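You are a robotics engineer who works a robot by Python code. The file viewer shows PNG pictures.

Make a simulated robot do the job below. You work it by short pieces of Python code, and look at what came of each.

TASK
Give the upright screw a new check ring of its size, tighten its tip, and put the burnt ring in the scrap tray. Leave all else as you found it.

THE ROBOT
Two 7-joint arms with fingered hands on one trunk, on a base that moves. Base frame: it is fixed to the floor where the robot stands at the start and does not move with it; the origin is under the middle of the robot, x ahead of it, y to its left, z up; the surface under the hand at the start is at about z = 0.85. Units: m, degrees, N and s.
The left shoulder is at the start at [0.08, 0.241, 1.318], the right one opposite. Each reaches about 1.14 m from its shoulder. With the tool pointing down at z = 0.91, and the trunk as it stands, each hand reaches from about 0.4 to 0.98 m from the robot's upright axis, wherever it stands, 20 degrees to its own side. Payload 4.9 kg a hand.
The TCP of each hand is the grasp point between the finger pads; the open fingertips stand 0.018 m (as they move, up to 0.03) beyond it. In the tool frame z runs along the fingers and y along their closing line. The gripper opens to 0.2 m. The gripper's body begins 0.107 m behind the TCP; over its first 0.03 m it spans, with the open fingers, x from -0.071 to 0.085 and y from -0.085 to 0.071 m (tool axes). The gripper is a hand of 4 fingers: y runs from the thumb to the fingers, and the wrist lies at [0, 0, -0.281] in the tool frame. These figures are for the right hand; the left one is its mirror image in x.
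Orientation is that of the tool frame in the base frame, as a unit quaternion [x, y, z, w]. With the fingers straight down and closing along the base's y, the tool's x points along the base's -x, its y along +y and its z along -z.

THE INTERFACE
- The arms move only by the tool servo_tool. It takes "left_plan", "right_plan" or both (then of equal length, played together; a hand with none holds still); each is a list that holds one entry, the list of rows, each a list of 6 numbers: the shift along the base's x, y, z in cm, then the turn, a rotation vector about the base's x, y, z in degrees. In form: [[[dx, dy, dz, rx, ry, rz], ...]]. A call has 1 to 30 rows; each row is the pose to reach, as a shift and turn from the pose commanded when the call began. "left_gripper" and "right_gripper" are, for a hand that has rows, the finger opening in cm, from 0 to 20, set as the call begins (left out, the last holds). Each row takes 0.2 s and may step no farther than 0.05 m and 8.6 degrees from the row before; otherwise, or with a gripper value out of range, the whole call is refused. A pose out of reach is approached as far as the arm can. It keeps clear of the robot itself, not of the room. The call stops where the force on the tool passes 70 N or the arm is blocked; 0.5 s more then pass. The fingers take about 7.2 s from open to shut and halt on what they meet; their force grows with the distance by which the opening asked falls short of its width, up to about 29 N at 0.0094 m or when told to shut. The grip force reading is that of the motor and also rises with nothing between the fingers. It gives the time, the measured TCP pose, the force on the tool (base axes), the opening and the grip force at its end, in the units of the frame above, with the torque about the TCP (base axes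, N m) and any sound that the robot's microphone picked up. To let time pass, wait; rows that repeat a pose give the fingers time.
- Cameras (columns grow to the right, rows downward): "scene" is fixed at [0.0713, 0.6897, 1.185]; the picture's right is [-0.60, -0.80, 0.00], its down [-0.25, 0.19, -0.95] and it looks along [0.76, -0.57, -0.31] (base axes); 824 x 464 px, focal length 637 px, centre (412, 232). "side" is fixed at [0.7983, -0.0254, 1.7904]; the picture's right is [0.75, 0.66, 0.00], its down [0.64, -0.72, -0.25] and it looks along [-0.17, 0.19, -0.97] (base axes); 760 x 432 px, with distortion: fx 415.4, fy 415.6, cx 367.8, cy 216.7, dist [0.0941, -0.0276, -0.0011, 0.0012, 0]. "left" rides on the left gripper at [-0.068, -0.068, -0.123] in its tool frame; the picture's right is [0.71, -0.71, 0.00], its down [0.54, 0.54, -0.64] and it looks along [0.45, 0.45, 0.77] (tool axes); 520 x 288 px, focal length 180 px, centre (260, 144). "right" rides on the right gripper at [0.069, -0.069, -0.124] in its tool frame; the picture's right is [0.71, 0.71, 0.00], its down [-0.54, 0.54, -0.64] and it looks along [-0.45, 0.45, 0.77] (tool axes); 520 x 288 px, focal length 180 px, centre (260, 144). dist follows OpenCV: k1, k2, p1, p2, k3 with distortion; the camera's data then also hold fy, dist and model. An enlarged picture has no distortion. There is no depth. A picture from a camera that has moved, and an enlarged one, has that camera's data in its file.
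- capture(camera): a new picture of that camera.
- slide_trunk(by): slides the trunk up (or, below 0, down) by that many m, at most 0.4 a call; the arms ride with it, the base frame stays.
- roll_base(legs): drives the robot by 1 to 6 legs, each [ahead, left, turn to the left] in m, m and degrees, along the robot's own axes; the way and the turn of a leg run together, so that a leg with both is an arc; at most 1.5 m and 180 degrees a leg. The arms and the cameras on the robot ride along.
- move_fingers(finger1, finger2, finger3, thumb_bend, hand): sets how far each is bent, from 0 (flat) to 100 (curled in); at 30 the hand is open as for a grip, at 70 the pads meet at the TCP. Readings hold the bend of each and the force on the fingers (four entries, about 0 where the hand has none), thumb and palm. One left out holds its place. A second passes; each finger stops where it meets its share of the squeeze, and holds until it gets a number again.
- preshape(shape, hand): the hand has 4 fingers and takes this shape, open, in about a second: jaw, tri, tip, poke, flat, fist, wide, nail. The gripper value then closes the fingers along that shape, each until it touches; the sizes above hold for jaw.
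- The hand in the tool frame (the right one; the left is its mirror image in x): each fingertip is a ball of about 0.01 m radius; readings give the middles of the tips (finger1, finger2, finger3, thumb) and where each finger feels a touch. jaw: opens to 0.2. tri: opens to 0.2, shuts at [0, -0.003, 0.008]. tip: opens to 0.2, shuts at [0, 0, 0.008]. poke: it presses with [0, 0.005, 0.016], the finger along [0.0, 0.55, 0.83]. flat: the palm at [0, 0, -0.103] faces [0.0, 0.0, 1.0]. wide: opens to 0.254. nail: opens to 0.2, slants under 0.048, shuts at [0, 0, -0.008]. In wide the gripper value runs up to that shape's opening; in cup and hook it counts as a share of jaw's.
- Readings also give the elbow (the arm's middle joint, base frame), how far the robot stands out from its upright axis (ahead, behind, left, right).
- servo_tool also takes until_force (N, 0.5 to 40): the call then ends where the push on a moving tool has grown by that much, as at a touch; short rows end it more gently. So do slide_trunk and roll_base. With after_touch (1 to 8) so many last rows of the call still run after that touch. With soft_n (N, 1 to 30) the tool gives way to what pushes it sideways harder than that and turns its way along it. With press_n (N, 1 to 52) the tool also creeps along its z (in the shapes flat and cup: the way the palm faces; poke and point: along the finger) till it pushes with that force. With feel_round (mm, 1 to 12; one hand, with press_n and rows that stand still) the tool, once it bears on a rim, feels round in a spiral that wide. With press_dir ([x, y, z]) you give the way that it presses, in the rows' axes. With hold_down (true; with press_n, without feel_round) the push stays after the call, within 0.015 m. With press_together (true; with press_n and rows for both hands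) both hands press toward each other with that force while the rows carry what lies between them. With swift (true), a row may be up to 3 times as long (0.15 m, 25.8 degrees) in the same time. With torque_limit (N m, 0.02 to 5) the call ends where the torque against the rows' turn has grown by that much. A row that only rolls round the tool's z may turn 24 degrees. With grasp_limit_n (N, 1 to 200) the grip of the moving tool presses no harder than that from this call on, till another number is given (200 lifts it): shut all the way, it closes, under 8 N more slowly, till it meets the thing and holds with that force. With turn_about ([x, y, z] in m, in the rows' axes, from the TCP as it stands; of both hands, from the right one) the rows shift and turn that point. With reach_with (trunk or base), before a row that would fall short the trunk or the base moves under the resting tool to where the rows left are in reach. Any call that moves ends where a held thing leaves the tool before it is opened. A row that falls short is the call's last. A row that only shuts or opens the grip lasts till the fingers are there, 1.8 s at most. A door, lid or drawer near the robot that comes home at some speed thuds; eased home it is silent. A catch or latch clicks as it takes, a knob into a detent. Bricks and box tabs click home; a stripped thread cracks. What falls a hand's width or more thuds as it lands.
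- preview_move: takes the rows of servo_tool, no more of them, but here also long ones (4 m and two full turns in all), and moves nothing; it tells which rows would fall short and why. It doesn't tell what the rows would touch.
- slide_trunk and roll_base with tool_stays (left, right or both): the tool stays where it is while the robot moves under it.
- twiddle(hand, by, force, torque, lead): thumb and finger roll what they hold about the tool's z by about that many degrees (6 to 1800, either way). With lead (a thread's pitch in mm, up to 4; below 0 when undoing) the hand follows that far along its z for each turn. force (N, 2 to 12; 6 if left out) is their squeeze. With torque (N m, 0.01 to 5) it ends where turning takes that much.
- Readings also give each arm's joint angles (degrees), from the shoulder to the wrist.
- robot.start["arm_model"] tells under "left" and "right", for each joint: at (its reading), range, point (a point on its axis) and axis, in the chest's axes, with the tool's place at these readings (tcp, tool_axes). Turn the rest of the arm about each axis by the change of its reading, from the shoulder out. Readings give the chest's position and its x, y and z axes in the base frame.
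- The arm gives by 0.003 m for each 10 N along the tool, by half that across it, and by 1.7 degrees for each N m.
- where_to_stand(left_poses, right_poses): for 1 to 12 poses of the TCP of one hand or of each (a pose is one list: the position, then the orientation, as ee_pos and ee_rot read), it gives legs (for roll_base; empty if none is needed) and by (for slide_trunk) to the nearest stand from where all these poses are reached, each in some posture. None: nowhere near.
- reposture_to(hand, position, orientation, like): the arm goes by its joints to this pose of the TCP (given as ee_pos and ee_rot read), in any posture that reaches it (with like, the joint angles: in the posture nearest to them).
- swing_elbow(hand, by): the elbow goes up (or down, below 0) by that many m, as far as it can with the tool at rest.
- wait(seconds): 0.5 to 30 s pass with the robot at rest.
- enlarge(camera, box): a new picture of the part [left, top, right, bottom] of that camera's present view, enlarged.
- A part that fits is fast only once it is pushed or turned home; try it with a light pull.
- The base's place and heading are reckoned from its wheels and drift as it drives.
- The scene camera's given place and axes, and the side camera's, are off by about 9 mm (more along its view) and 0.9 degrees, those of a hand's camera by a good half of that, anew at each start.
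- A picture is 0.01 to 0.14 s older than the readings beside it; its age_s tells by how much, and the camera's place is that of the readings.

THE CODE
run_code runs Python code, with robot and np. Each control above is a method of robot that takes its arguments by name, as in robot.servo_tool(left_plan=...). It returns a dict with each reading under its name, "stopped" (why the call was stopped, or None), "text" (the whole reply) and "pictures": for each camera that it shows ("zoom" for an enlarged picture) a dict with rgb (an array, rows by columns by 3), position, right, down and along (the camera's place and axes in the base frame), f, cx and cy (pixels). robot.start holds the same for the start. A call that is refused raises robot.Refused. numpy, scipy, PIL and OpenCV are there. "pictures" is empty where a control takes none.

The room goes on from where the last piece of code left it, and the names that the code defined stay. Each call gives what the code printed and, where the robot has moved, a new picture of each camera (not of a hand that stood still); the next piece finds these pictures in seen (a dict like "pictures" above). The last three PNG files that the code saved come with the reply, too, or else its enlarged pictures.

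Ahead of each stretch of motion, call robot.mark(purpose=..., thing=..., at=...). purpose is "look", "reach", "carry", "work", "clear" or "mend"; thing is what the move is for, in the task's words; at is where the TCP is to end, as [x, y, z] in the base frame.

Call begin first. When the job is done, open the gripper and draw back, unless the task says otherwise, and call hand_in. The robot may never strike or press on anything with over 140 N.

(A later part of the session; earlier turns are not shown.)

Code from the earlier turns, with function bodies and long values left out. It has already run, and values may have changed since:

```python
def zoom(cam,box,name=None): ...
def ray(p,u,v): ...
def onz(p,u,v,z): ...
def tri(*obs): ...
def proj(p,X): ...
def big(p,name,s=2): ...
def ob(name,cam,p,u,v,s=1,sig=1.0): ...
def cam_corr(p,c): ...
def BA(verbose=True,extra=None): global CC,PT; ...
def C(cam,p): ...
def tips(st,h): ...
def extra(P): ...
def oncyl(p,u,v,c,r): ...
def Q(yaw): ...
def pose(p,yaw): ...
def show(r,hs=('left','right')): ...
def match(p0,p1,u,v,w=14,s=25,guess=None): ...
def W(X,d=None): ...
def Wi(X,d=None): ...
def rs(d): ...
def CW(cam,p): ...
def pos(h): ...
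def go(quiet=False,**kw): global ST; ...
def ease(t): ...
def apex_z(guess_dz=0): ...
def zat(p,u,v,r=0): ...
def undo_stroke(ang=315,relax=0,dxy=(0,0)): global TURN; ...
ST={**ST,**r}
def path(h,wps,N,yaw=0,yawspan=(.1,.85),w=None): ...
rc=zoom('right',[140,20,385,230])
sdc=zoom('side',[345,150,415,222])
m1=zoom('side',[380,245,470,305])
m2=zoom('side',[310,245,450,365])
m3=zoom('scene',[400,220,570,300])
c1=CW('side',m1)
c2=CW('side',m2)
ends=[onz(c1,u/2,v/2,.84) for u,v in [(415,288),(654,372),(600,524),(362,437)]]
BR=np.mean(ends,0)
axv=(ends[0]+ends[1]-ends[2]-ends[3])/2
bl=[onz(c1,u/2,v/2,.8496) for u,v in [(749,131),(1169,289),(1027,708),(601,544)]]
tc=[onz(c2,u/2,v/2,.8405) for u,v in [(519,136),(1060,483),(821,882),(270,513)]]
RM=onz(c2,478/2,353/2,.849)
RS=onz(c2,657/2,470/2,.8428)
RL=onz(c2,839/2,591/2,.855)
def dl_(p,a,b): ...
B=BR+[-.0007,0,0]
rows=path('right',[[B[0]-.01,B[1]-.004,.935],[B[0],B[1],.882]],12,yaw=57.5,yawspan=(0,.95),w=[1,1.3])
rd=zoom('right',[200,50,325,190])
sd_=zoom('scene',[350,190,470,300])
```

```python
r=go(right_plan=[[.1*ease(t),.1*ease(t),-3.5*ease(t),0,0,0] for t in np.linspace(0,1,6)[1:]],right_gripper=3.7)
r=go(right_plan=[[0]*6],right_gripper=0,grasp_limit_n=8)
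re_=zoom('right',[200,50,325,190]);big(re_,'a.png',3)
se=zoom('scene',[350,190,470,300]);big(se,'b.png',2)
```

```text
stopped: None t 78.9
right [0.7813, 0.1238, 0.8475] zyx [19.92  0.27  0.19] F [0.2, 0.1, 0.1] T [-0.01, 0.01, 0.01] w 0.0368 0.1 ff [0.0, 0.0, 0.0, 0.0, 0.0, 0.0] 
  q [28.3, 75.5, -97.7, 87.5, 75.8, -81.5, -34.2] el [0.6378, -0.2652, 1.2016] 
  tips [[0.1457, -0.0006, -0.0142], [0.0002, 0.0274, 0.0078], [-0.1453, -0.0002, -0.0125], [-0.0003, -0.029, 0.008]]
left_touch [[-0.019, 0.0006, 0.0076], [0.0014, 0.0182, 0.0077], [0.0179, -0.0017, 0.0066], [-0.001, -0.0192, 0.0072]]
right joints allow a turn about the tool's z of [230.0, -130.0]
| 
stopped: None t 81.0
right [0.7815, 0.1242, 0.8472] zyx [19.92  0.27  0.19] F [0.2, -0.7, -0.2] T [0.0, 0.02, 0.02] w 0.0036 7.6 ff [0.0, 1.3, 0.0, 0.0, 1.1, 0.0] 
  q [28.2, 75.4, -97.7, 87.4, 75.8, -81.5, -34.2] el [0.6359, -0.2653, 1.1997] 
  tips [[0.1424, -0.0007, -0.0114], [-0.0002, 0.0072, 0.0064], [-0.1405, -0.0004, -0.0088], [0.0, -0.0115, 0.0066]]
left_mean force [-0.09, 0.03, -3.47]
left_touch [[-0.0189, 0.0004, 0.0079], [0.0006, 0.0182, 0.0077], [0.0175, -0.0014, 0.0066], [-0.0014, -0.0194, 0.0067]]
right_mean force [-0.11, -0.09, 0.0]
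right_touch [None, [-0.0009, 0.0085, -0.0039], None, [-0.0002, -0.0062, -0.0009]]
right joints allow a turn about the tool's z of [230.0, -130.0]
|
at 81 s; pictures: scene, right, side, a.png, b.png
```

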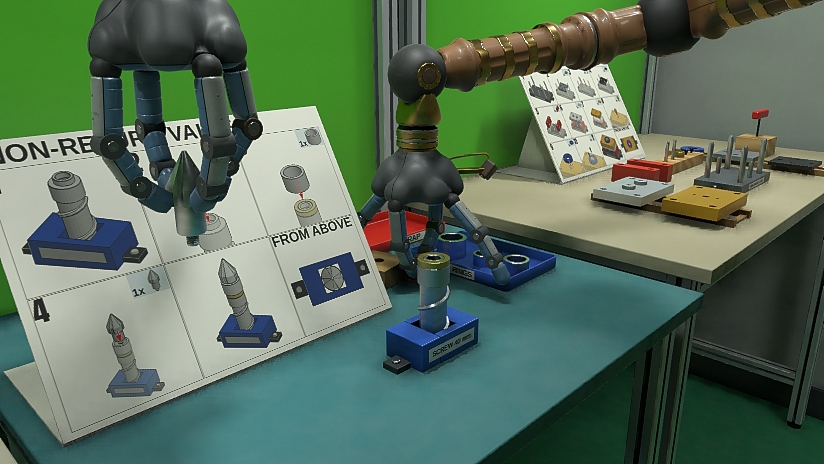

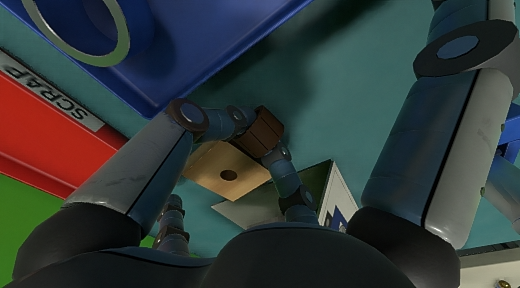

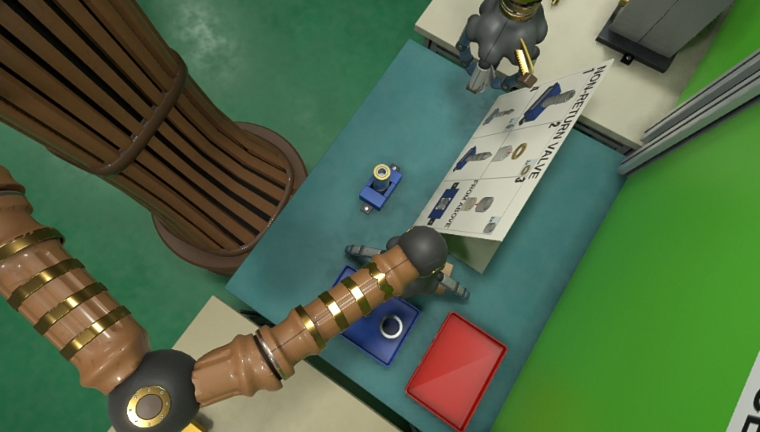

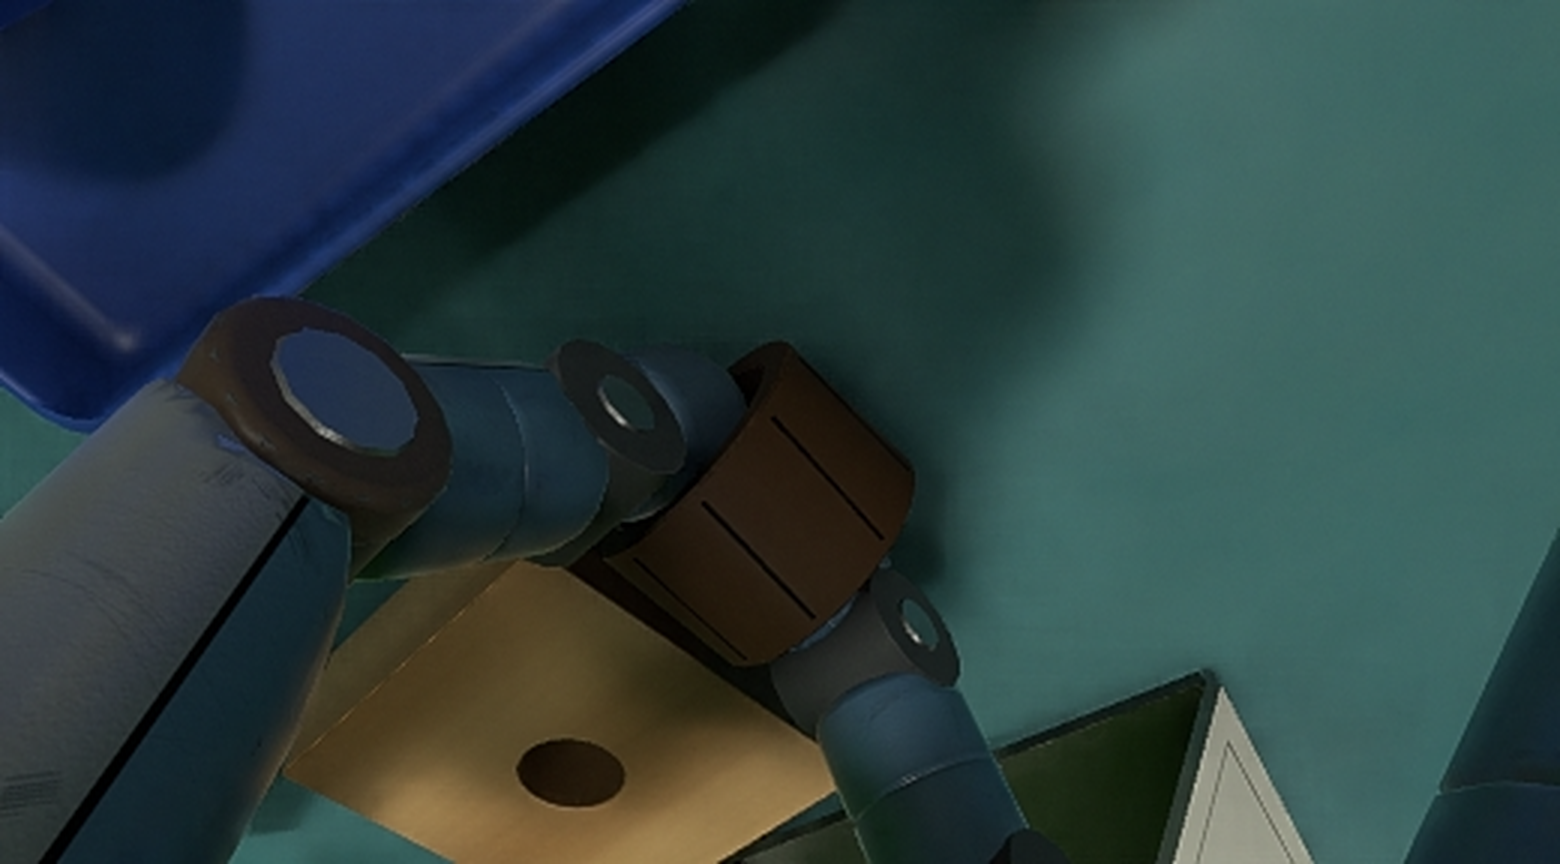

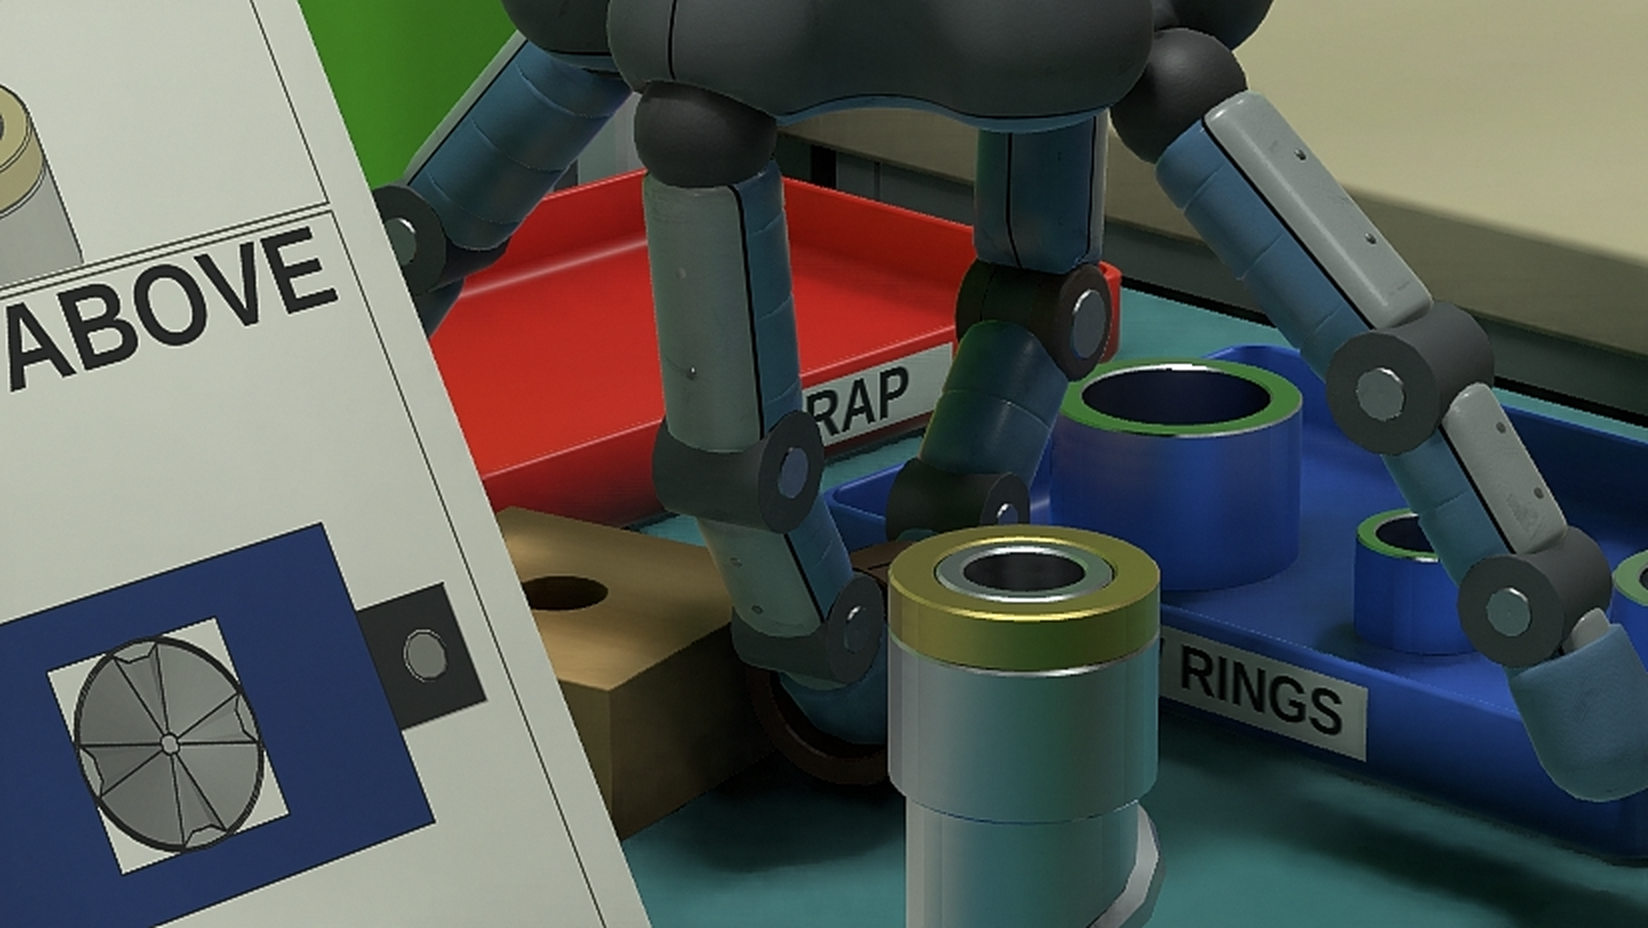

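```python
robot.mark(purpose='carry',thing='burnt ring',at=[0.985,0.035,0.849])
p0=pos('right')
rows=path('right',[[p0[0]-.002,p0[1]-.003,.888],[.85,.052,.90],[.985,.035,.885],[.985,.035,.8495]],24,yaw=65,yawspan=(.3,.85),w=[1.8,1,1,1.8])
cl=[]
for q in rows:
    P=p0+np.array(q[:3])/100;a=np.radians(20+q[5])
    for ang,rad in((a,.146),(a+np.pi/2,.07)):
        t=P[:2]+rad*np.array([np.cos(ang),np.sin(ang)]);cl.append(.216+.133*(t[0]-.722)-t[1]-.012)
print(min(cl),np.abs(np.diff(np.array(rows)[:,5])).max())
pv=robot.preview_move(right_plan=[[[float(x) for x in q] for q in rows]]);print(pv['text'])
if 'every row is in reach' in pv['text'] and min(cl)>.01:
    r=go(right_plan=rows)
rc=zoom('right',[140,20,385,230]);big(rc,'a.png',3)
sc=zoom('scene',[330,180,450,270]);big(sc,'b.png',2)
```

```text
0.01871567028660882 7.356971923087645
every row is in reach
right fingertips at the last pose, as now bent (base frame): [[0.973, -0.107, 0.861], [0.978, 0.036, 0.843], [0.997, 0.175, 0.858], [0.996, 0.034, 0.843]]
stopped: None t 86.3
right [0.9858, 0.0352, 0.8495] zyx [84.73  0.25 -0.23] F [0.4, 0.1, -0.8] T [-0.01, 0.04, 0.0] w 0.0038 7.9 ff [0.0, 0.0, 0.0, 0.0, 0.1, 0.0] 
  q [19.5, 78.0, -94.5, 44.6, 84.6, -78.3, -134.0] el [0.6509, -0.2008, 1.2253] 
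  tips [[0.1158, 0.0006, 0.0063], [0.0003, 0.0059, 0.0061], [-0.1163, -0.0001, 0.0064], [0.0, -0.0093, 0.0062]]
left_touch [[-0.0189, 0.0013, 0.0079], [0.0012, 0.0187, 0.0078], [0.0181, -0.0011, 0.0071], [-0.0015, -0.0184, 0.0072]]
right joints allow a turn about the tool's z of [310.0, -30.0]
|
at 86 s; pictures: scene, right, side, a.png, b.png
```

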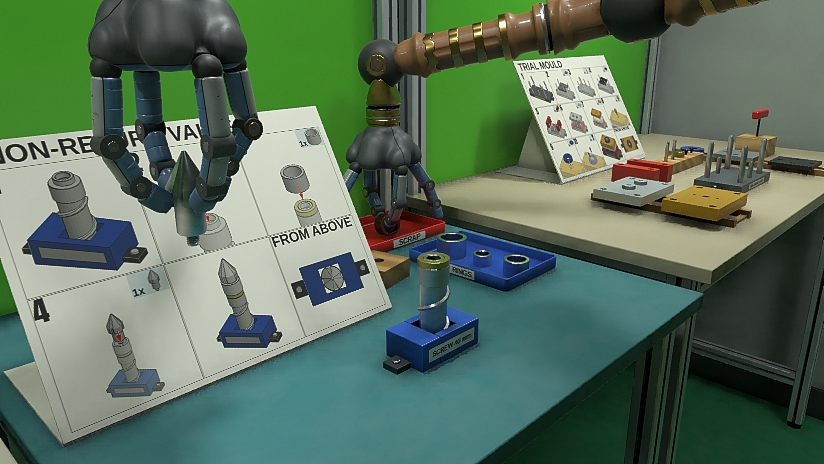

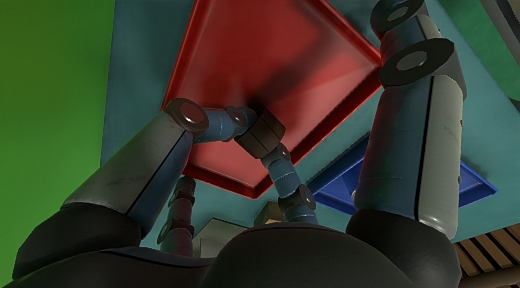

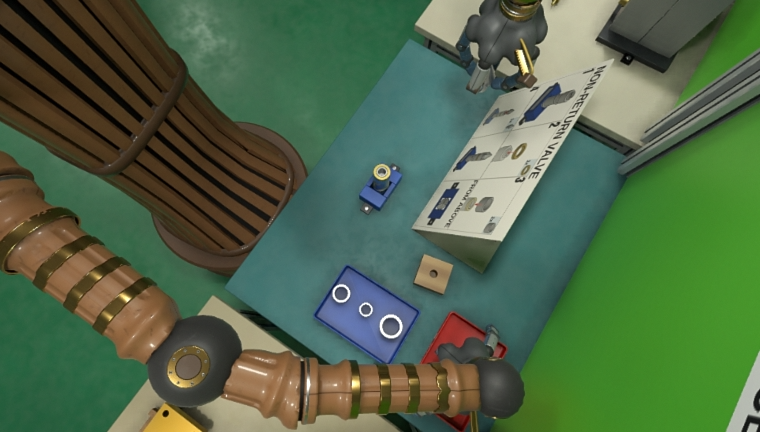

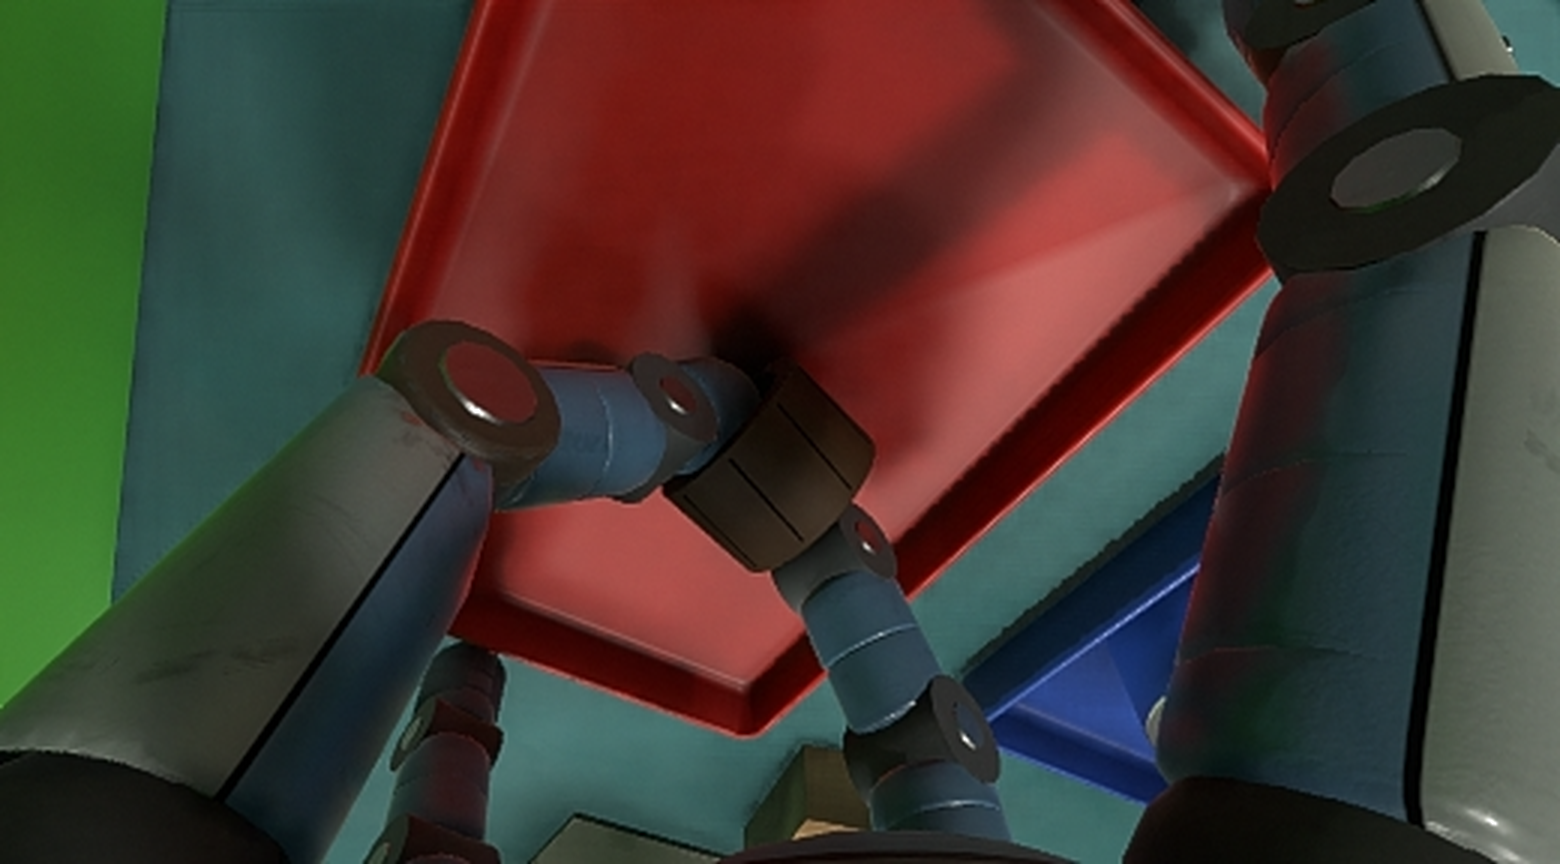

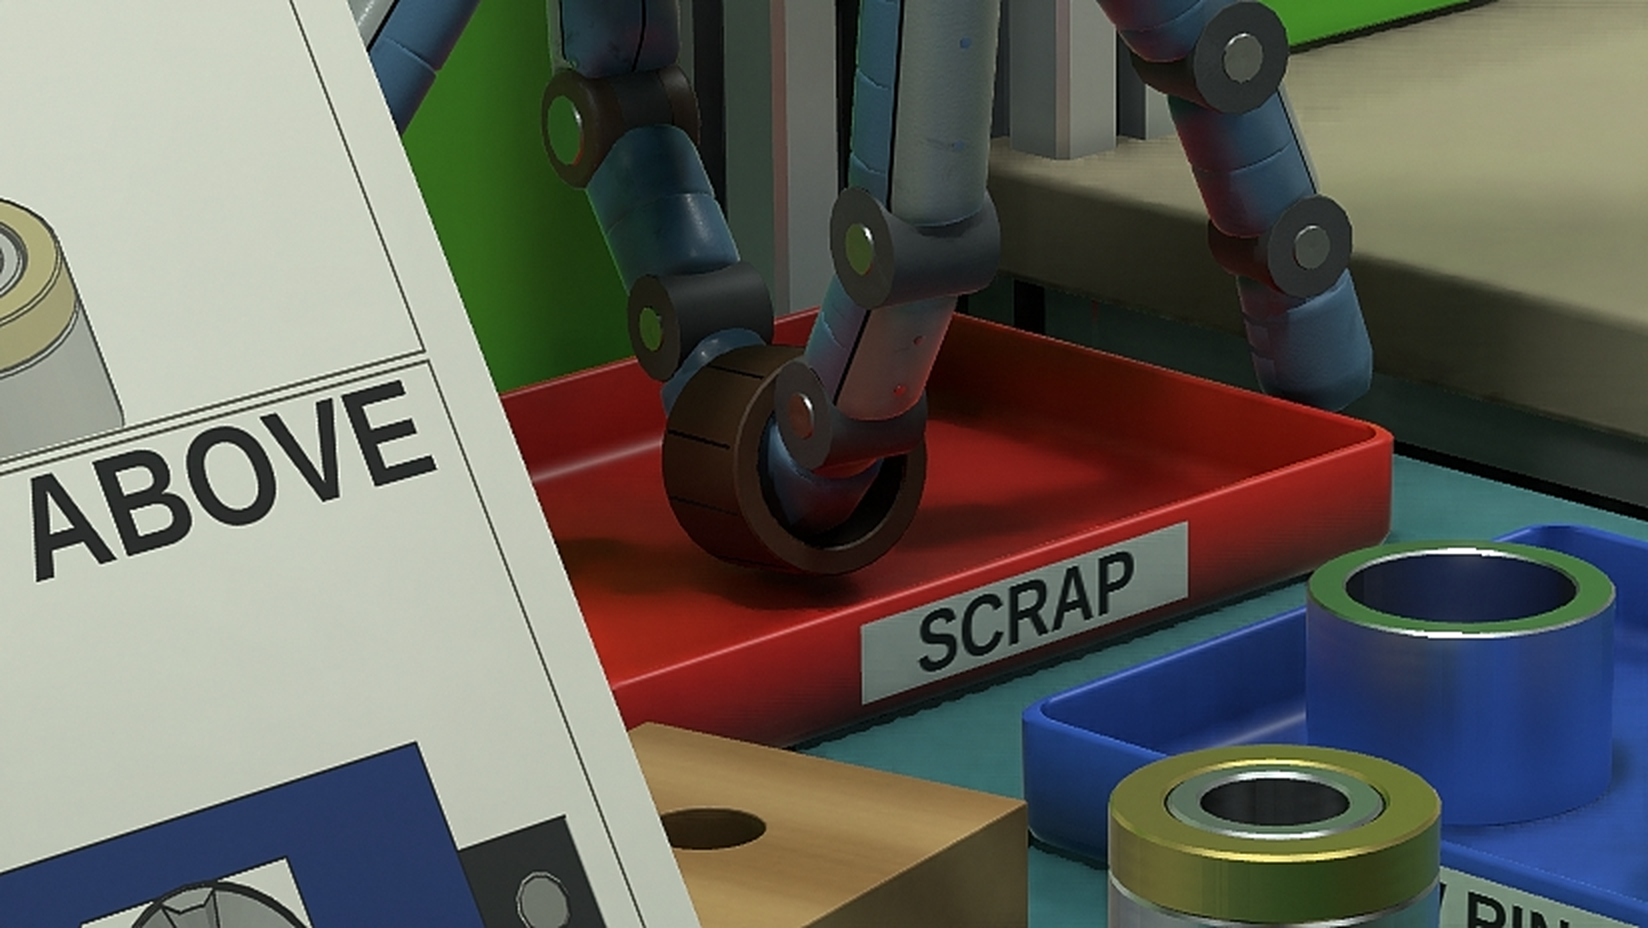

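```python
robot.mark(purpose='clear',thing='burnt ring',at=[0.96,0.03,0.905])
r=go(right_plan=[[0,0,-.1,0,0,0]]*8,right_gripper=4.4,grasp_limit_n=200)
assert r['right_grip_width']>.036
p0=pos('right')
r=go(True,right_plan=path('right',[[p0[0],p0[1],.885],[.96,.03,.905]],6))
robot.mark(purpose='reach',thing='new check ring',at=[float(RM[0]),float(RM[1]),0.861])
r=robot.preshape(shape='jaw',hand='right');ST={**ST,**r};show(r,['right'])
m2=zoom('side',[310,245,400,335]);big(m2,'b.png',2)
```

```text
stopped: None t 88.4
right [0.9854, 0.0356, 0.8493] zyx [84.73  0.17 -0.15] F [-0.3, 0.0, 0.3] T [0.01, -0.01, 0.04] w 0.044 0.0 ff [0.0, 0.0, 0.1, 0.0, 0.0, 0.0] 
  q [19.5, 78.0, -94.5, 44.8, 84.5, -78.2, -133.9] el [0.6457, -0.1996, 1.2211] 
  tips [[0.1429, 0.0003, -0.0107], [-0.0001, 0.0328, 0.0096], [-0.1465, -0.0012, -0.0128], [0.0, -0.0319, 0.0083]]
left_mean force [-0.12, 0.18, -3.51]
left_touch [[-0.0189, 0.002, 0.0078], [0.0011, 0.0182, 0.0076], [0.0184, -0.0013, 0.0074], [-0.001, -0.019, 0.0068]]
right_mean force [-0.02, -0.15, -0.04]
right joints allow a turn about the tool's z of [310.0, -30.0]
| 
stopped: None t 91.1
right [0.9601, 0.0293, 0.9055] zyx [84.73  0.17 -0.15] F [-0.1, -0.1, 0.9] T [-0.01, 0.01, -0.02] w 0.1905 0.0 ff [0.1, 0.0, 0.0, 0.0, 0.0, 0.0] 
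  q [25.9, 81.8, -94.4, 58.8, 85.1, -81.8, -126.6] el [0.6509, -0.2515, 1.2478] 
  tips [[0.1091, 0.0, 0.0079], [-0.0003, 0.1076, 0.0085], [-0.1113, -0.0003, 0.0086], [-0.0003, -0.1091, 0.008]]
left_touch [[-0.0192, 0.001, 0.0074], [0.0011, 0.0187, 0.0076], [0.018, -0.0011, 0.0074], [-0.0011, -0.0192, 0.0071]]
|
at 91 s; pictures: scene, right, side, b.png
```

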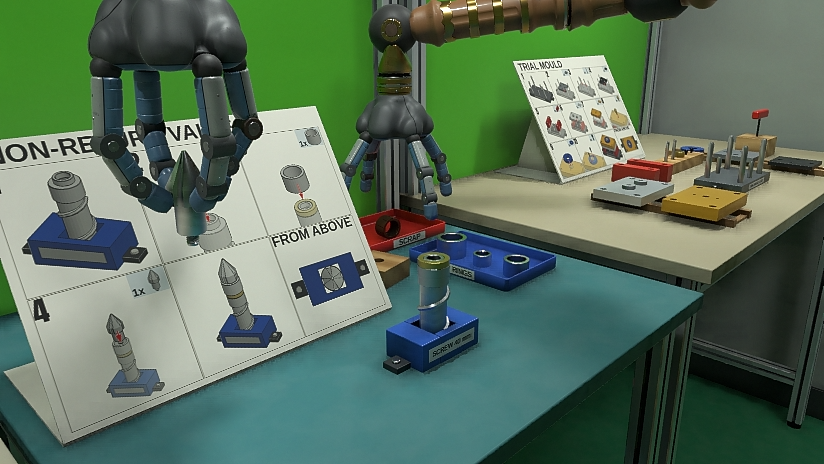

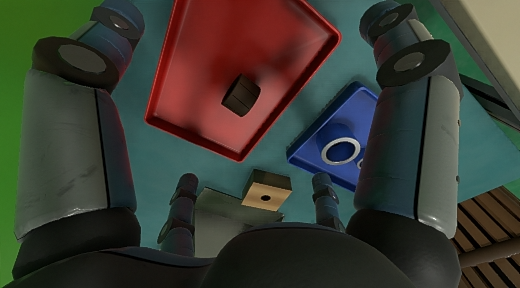

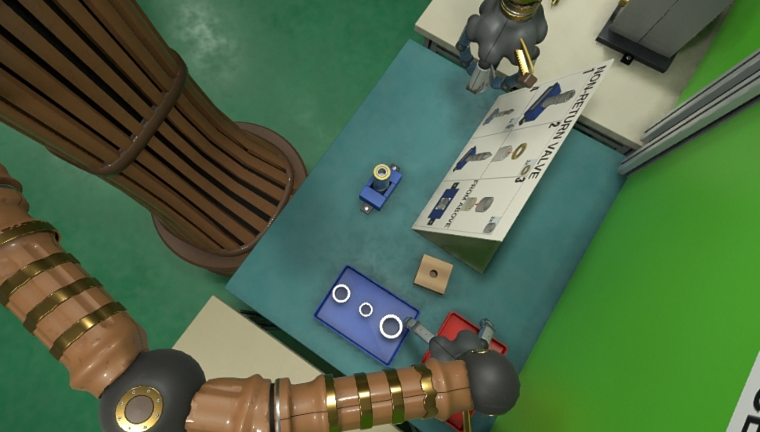

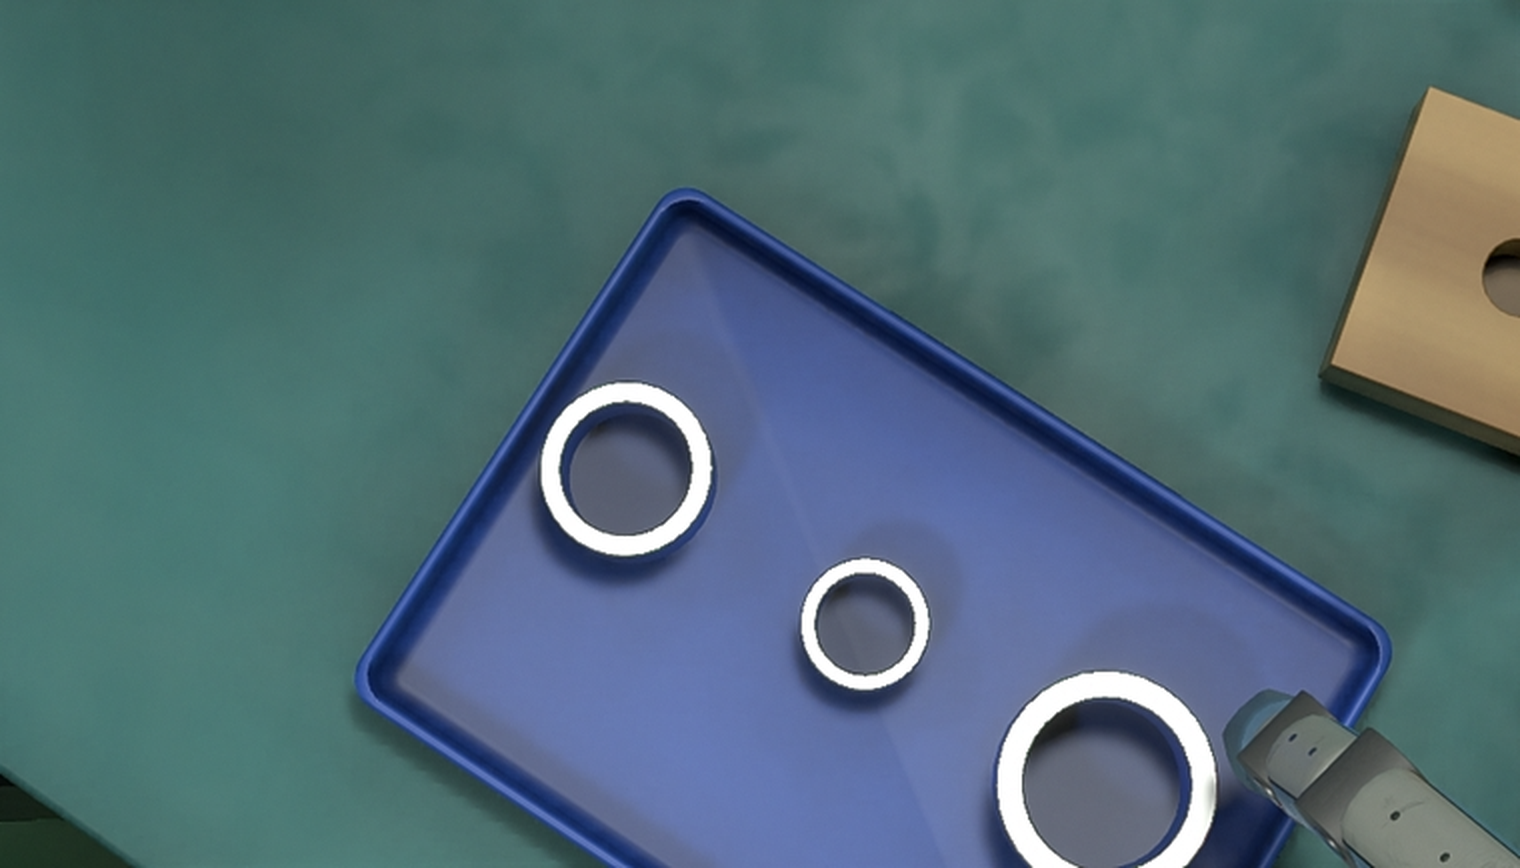

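```python
c2=CW('side',m2);RM=onz(c2,626.5/2,468.5/2,.849);print(RM)
rows=path('right',[[.80,.005,.908],[RM[0]+.004,RM[1],.897],[RM[0],RM[1],.872]],28,yaw=53.4-84.8,yawspan=(0,.8),w=[1,1,2])
r=go(right_plan=rows,right_gripper=4.2)
rn=zoom('right',[200,50,325,190]);big(rn,'a.png',3)
sn=zoom('scene',[460,220,570,300]);big(sn,'b.png',2)
print(proj(CW('right',rn),RM)*3,[ (proj(CW('right',rn),t)*3).round() for t in tips(ST,'right')])
print(proj(CW('scene',sn),RM)*2,[ (proj(CW('scene',sn),t)*2).round() for t in tips(ST,'right')])
```

```text
[ 0.7006 -0.0093  0.849 ]
stopped: None t 98.1
right [0.7012, -0.0094, 0.8702] zyx [53.9   0.26 -0.  ] F [-0.9, -0.4, 0.3] T [0.02, 0.01, -0.01] w 0.0415 0.0 ff [0.1, 0.0, 0.0, 0.1, 0.0, 0.0] 
  q [48.2, 77.4, -102.3, 112.5, 73.5, -83.5, -62.7] el [0.5953, -0.4104, 1.2126] 
  tips [[0.0309, 0.0004, 0.0079], [0.0002, 0.0299, 0.0072], [-0.0305, 0.0001, 0.0079], [0.0, -0.0309, 0.0079]]
left_touch [[-0.0184, 0.001, 0.0079], [0.0012, 0.0182, 0.0079], [0.0183, 0.0, 0.0077], [-0.0014, -0.0183, 0.0066]]
right joints allow a turn about the tool's z of [250.0, -110.0]
| 
[731.5473 415.4833] [array([889., 329.]), array([863., 577.]), array([593., 576.]), array([559., 326.])]
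[843.1451 453.4296] [array([1078.,  354.]), array([893., 429.]), array([615., 362.]), array([800., 283.])]
at 98 s; pictures: scene, right, side, a.png, b.png
```

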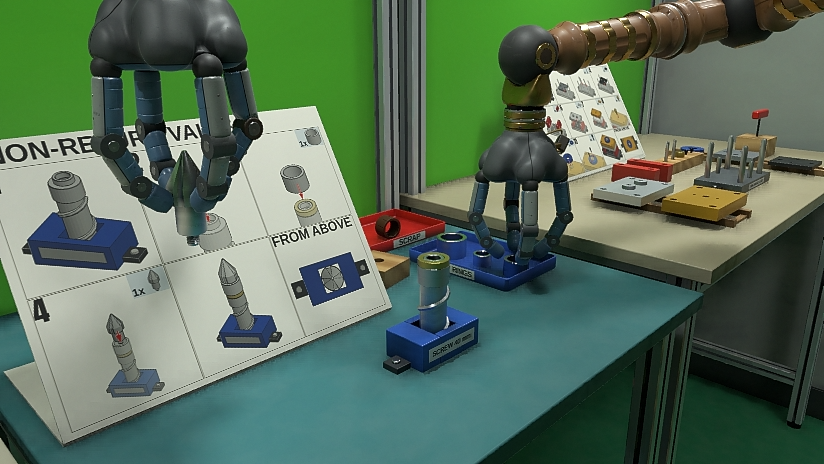

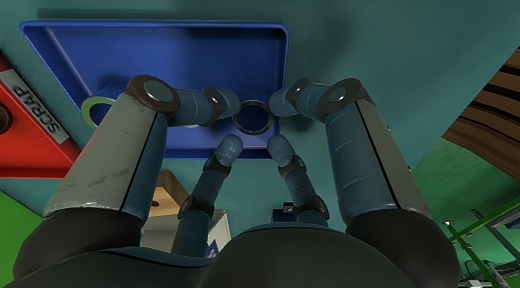

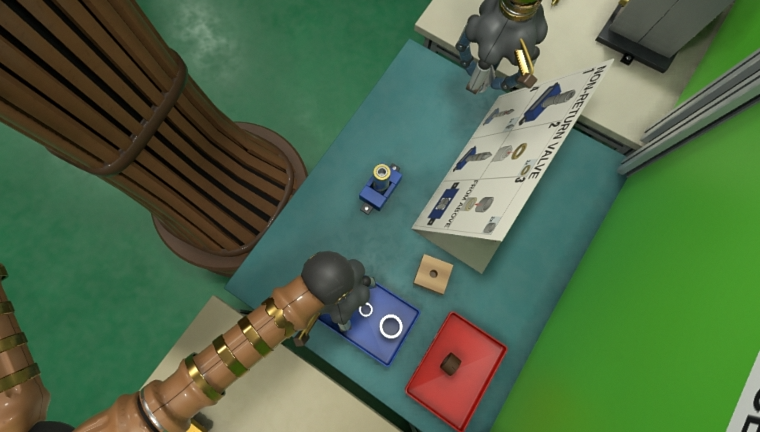

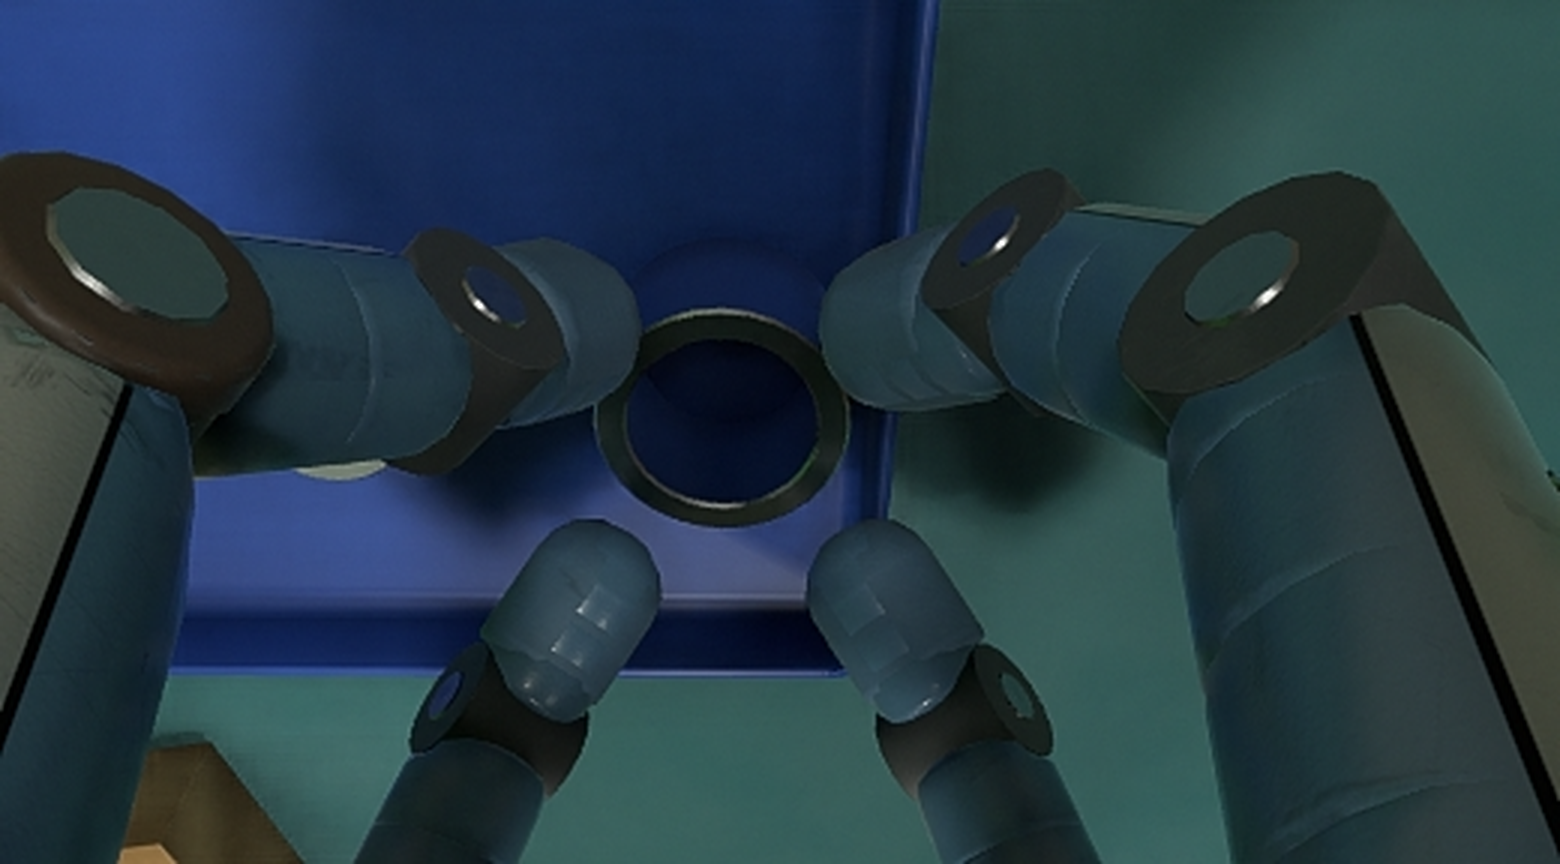

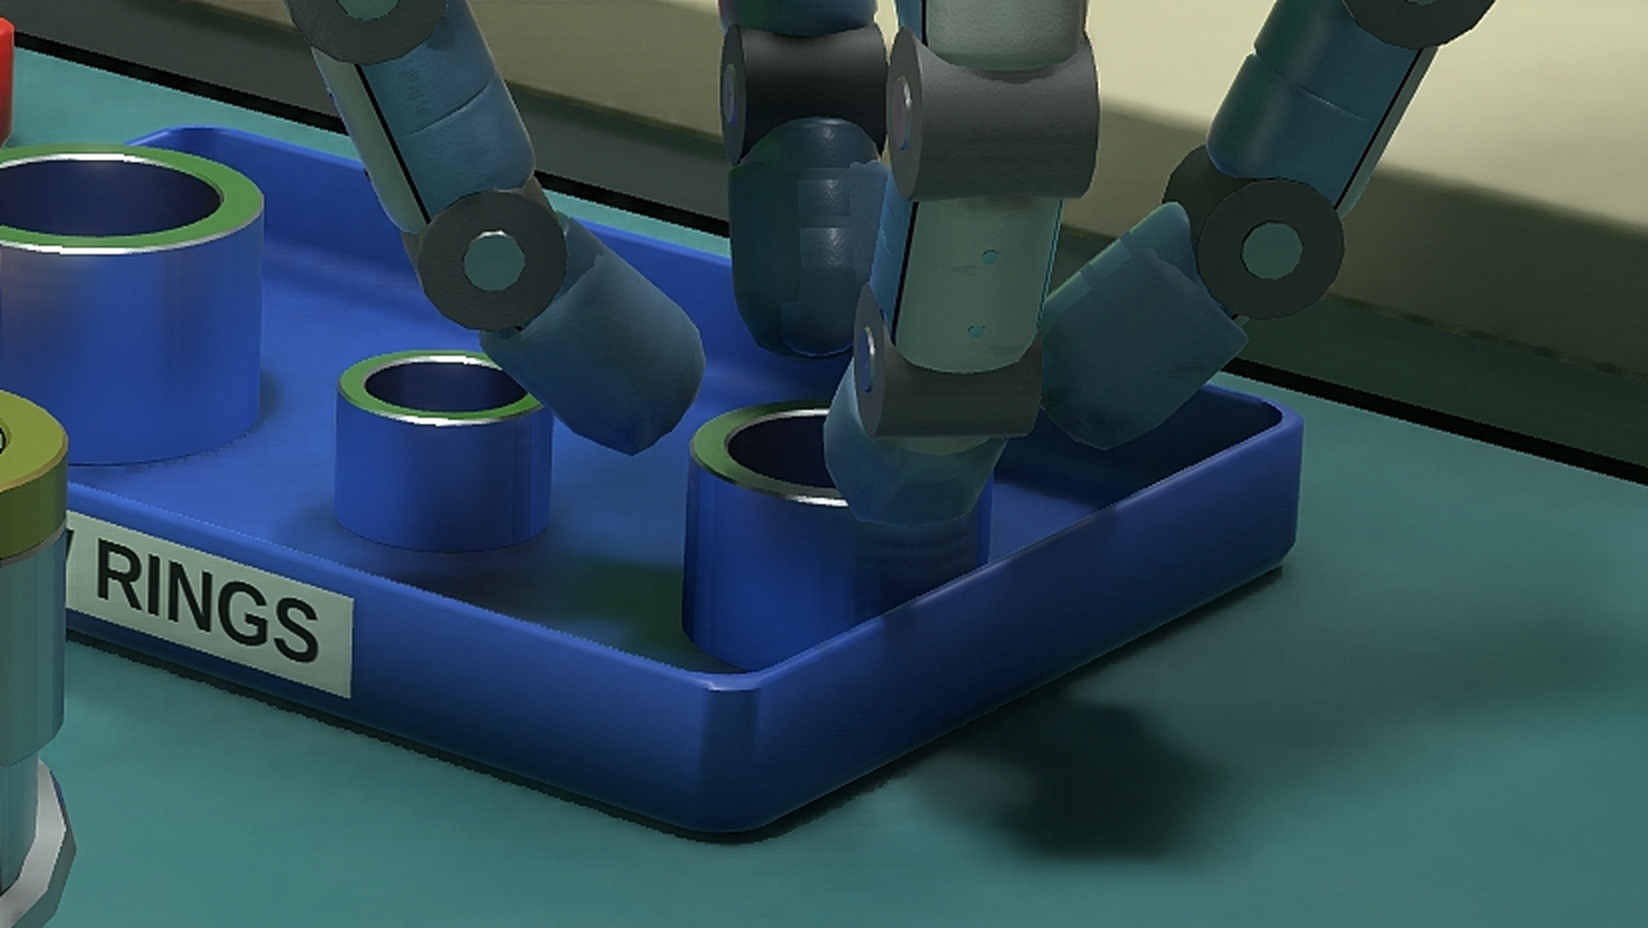

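```python
ux=np.array([np.cos(np.radians(8.4)),np.sin(np.radians(8.4))])
robot.mark(purpose='reach',thing='new check ring',at=[float(RM[0]+.017*ux[0]),float(RM[1]+.017*ux[1]),0.848])
rows=[[.08,.15,-.25,0,0,0],[.12,.2,-.6,0,0,0],[.17,.2,-.74,0,0,0]]
for s in (.2,.45,.75,1.1,1.45,1.75,1.95): rows.append([.17+s*ux[0],.2+s*ux[1],-.74-max(0,s-.7)*.15,0,0,0])
r=go(right_plan=rows)
rn=zoom('right',[200,50,325,190]);big(rn,'a.png',3)
sn=zoom('scene',[460,220,570,300]);big(sn,'b.png',2)
```

```text
stopped: None t 100.6
right [0.7208, -0.0046, 0.8618] zyx [53.9   0.31  0.1 ] F [-0.1, 0.7, 0.2] T [0.01, 0.01, 0.02] w 0.0419 0.1 ff [0.5, 0.3, 0.0, 0.0, 0.0, 0.0] 
  q [46.5, 77.3, -102.5, 108.3, 73.9, -82.2, -65.0] el [0.598, -0.399, 1.2115] 
  tips [[0.0309, 0.0004, 0.0079], [0.0005, 0.031, 0.0083], [-0.0305, 0.0001, 0.0079], [0.0, -0.0309, 0.0079]]
left_touch [[-0.0188, 0.0004, 0.0087], [0.0019, 0.0187, 0.0083], [0.0181, -0.0011, 0.0065], [-0.0005, -0.0192, 0.0073]]
right_touch [[0.022, 0.0006, 0.0122], None, None, None]
right joints allow a turn about the tool's z of [250.0, -110.0]
|
at 101 s; pictures: scene, right, side, a.png, b.png
```

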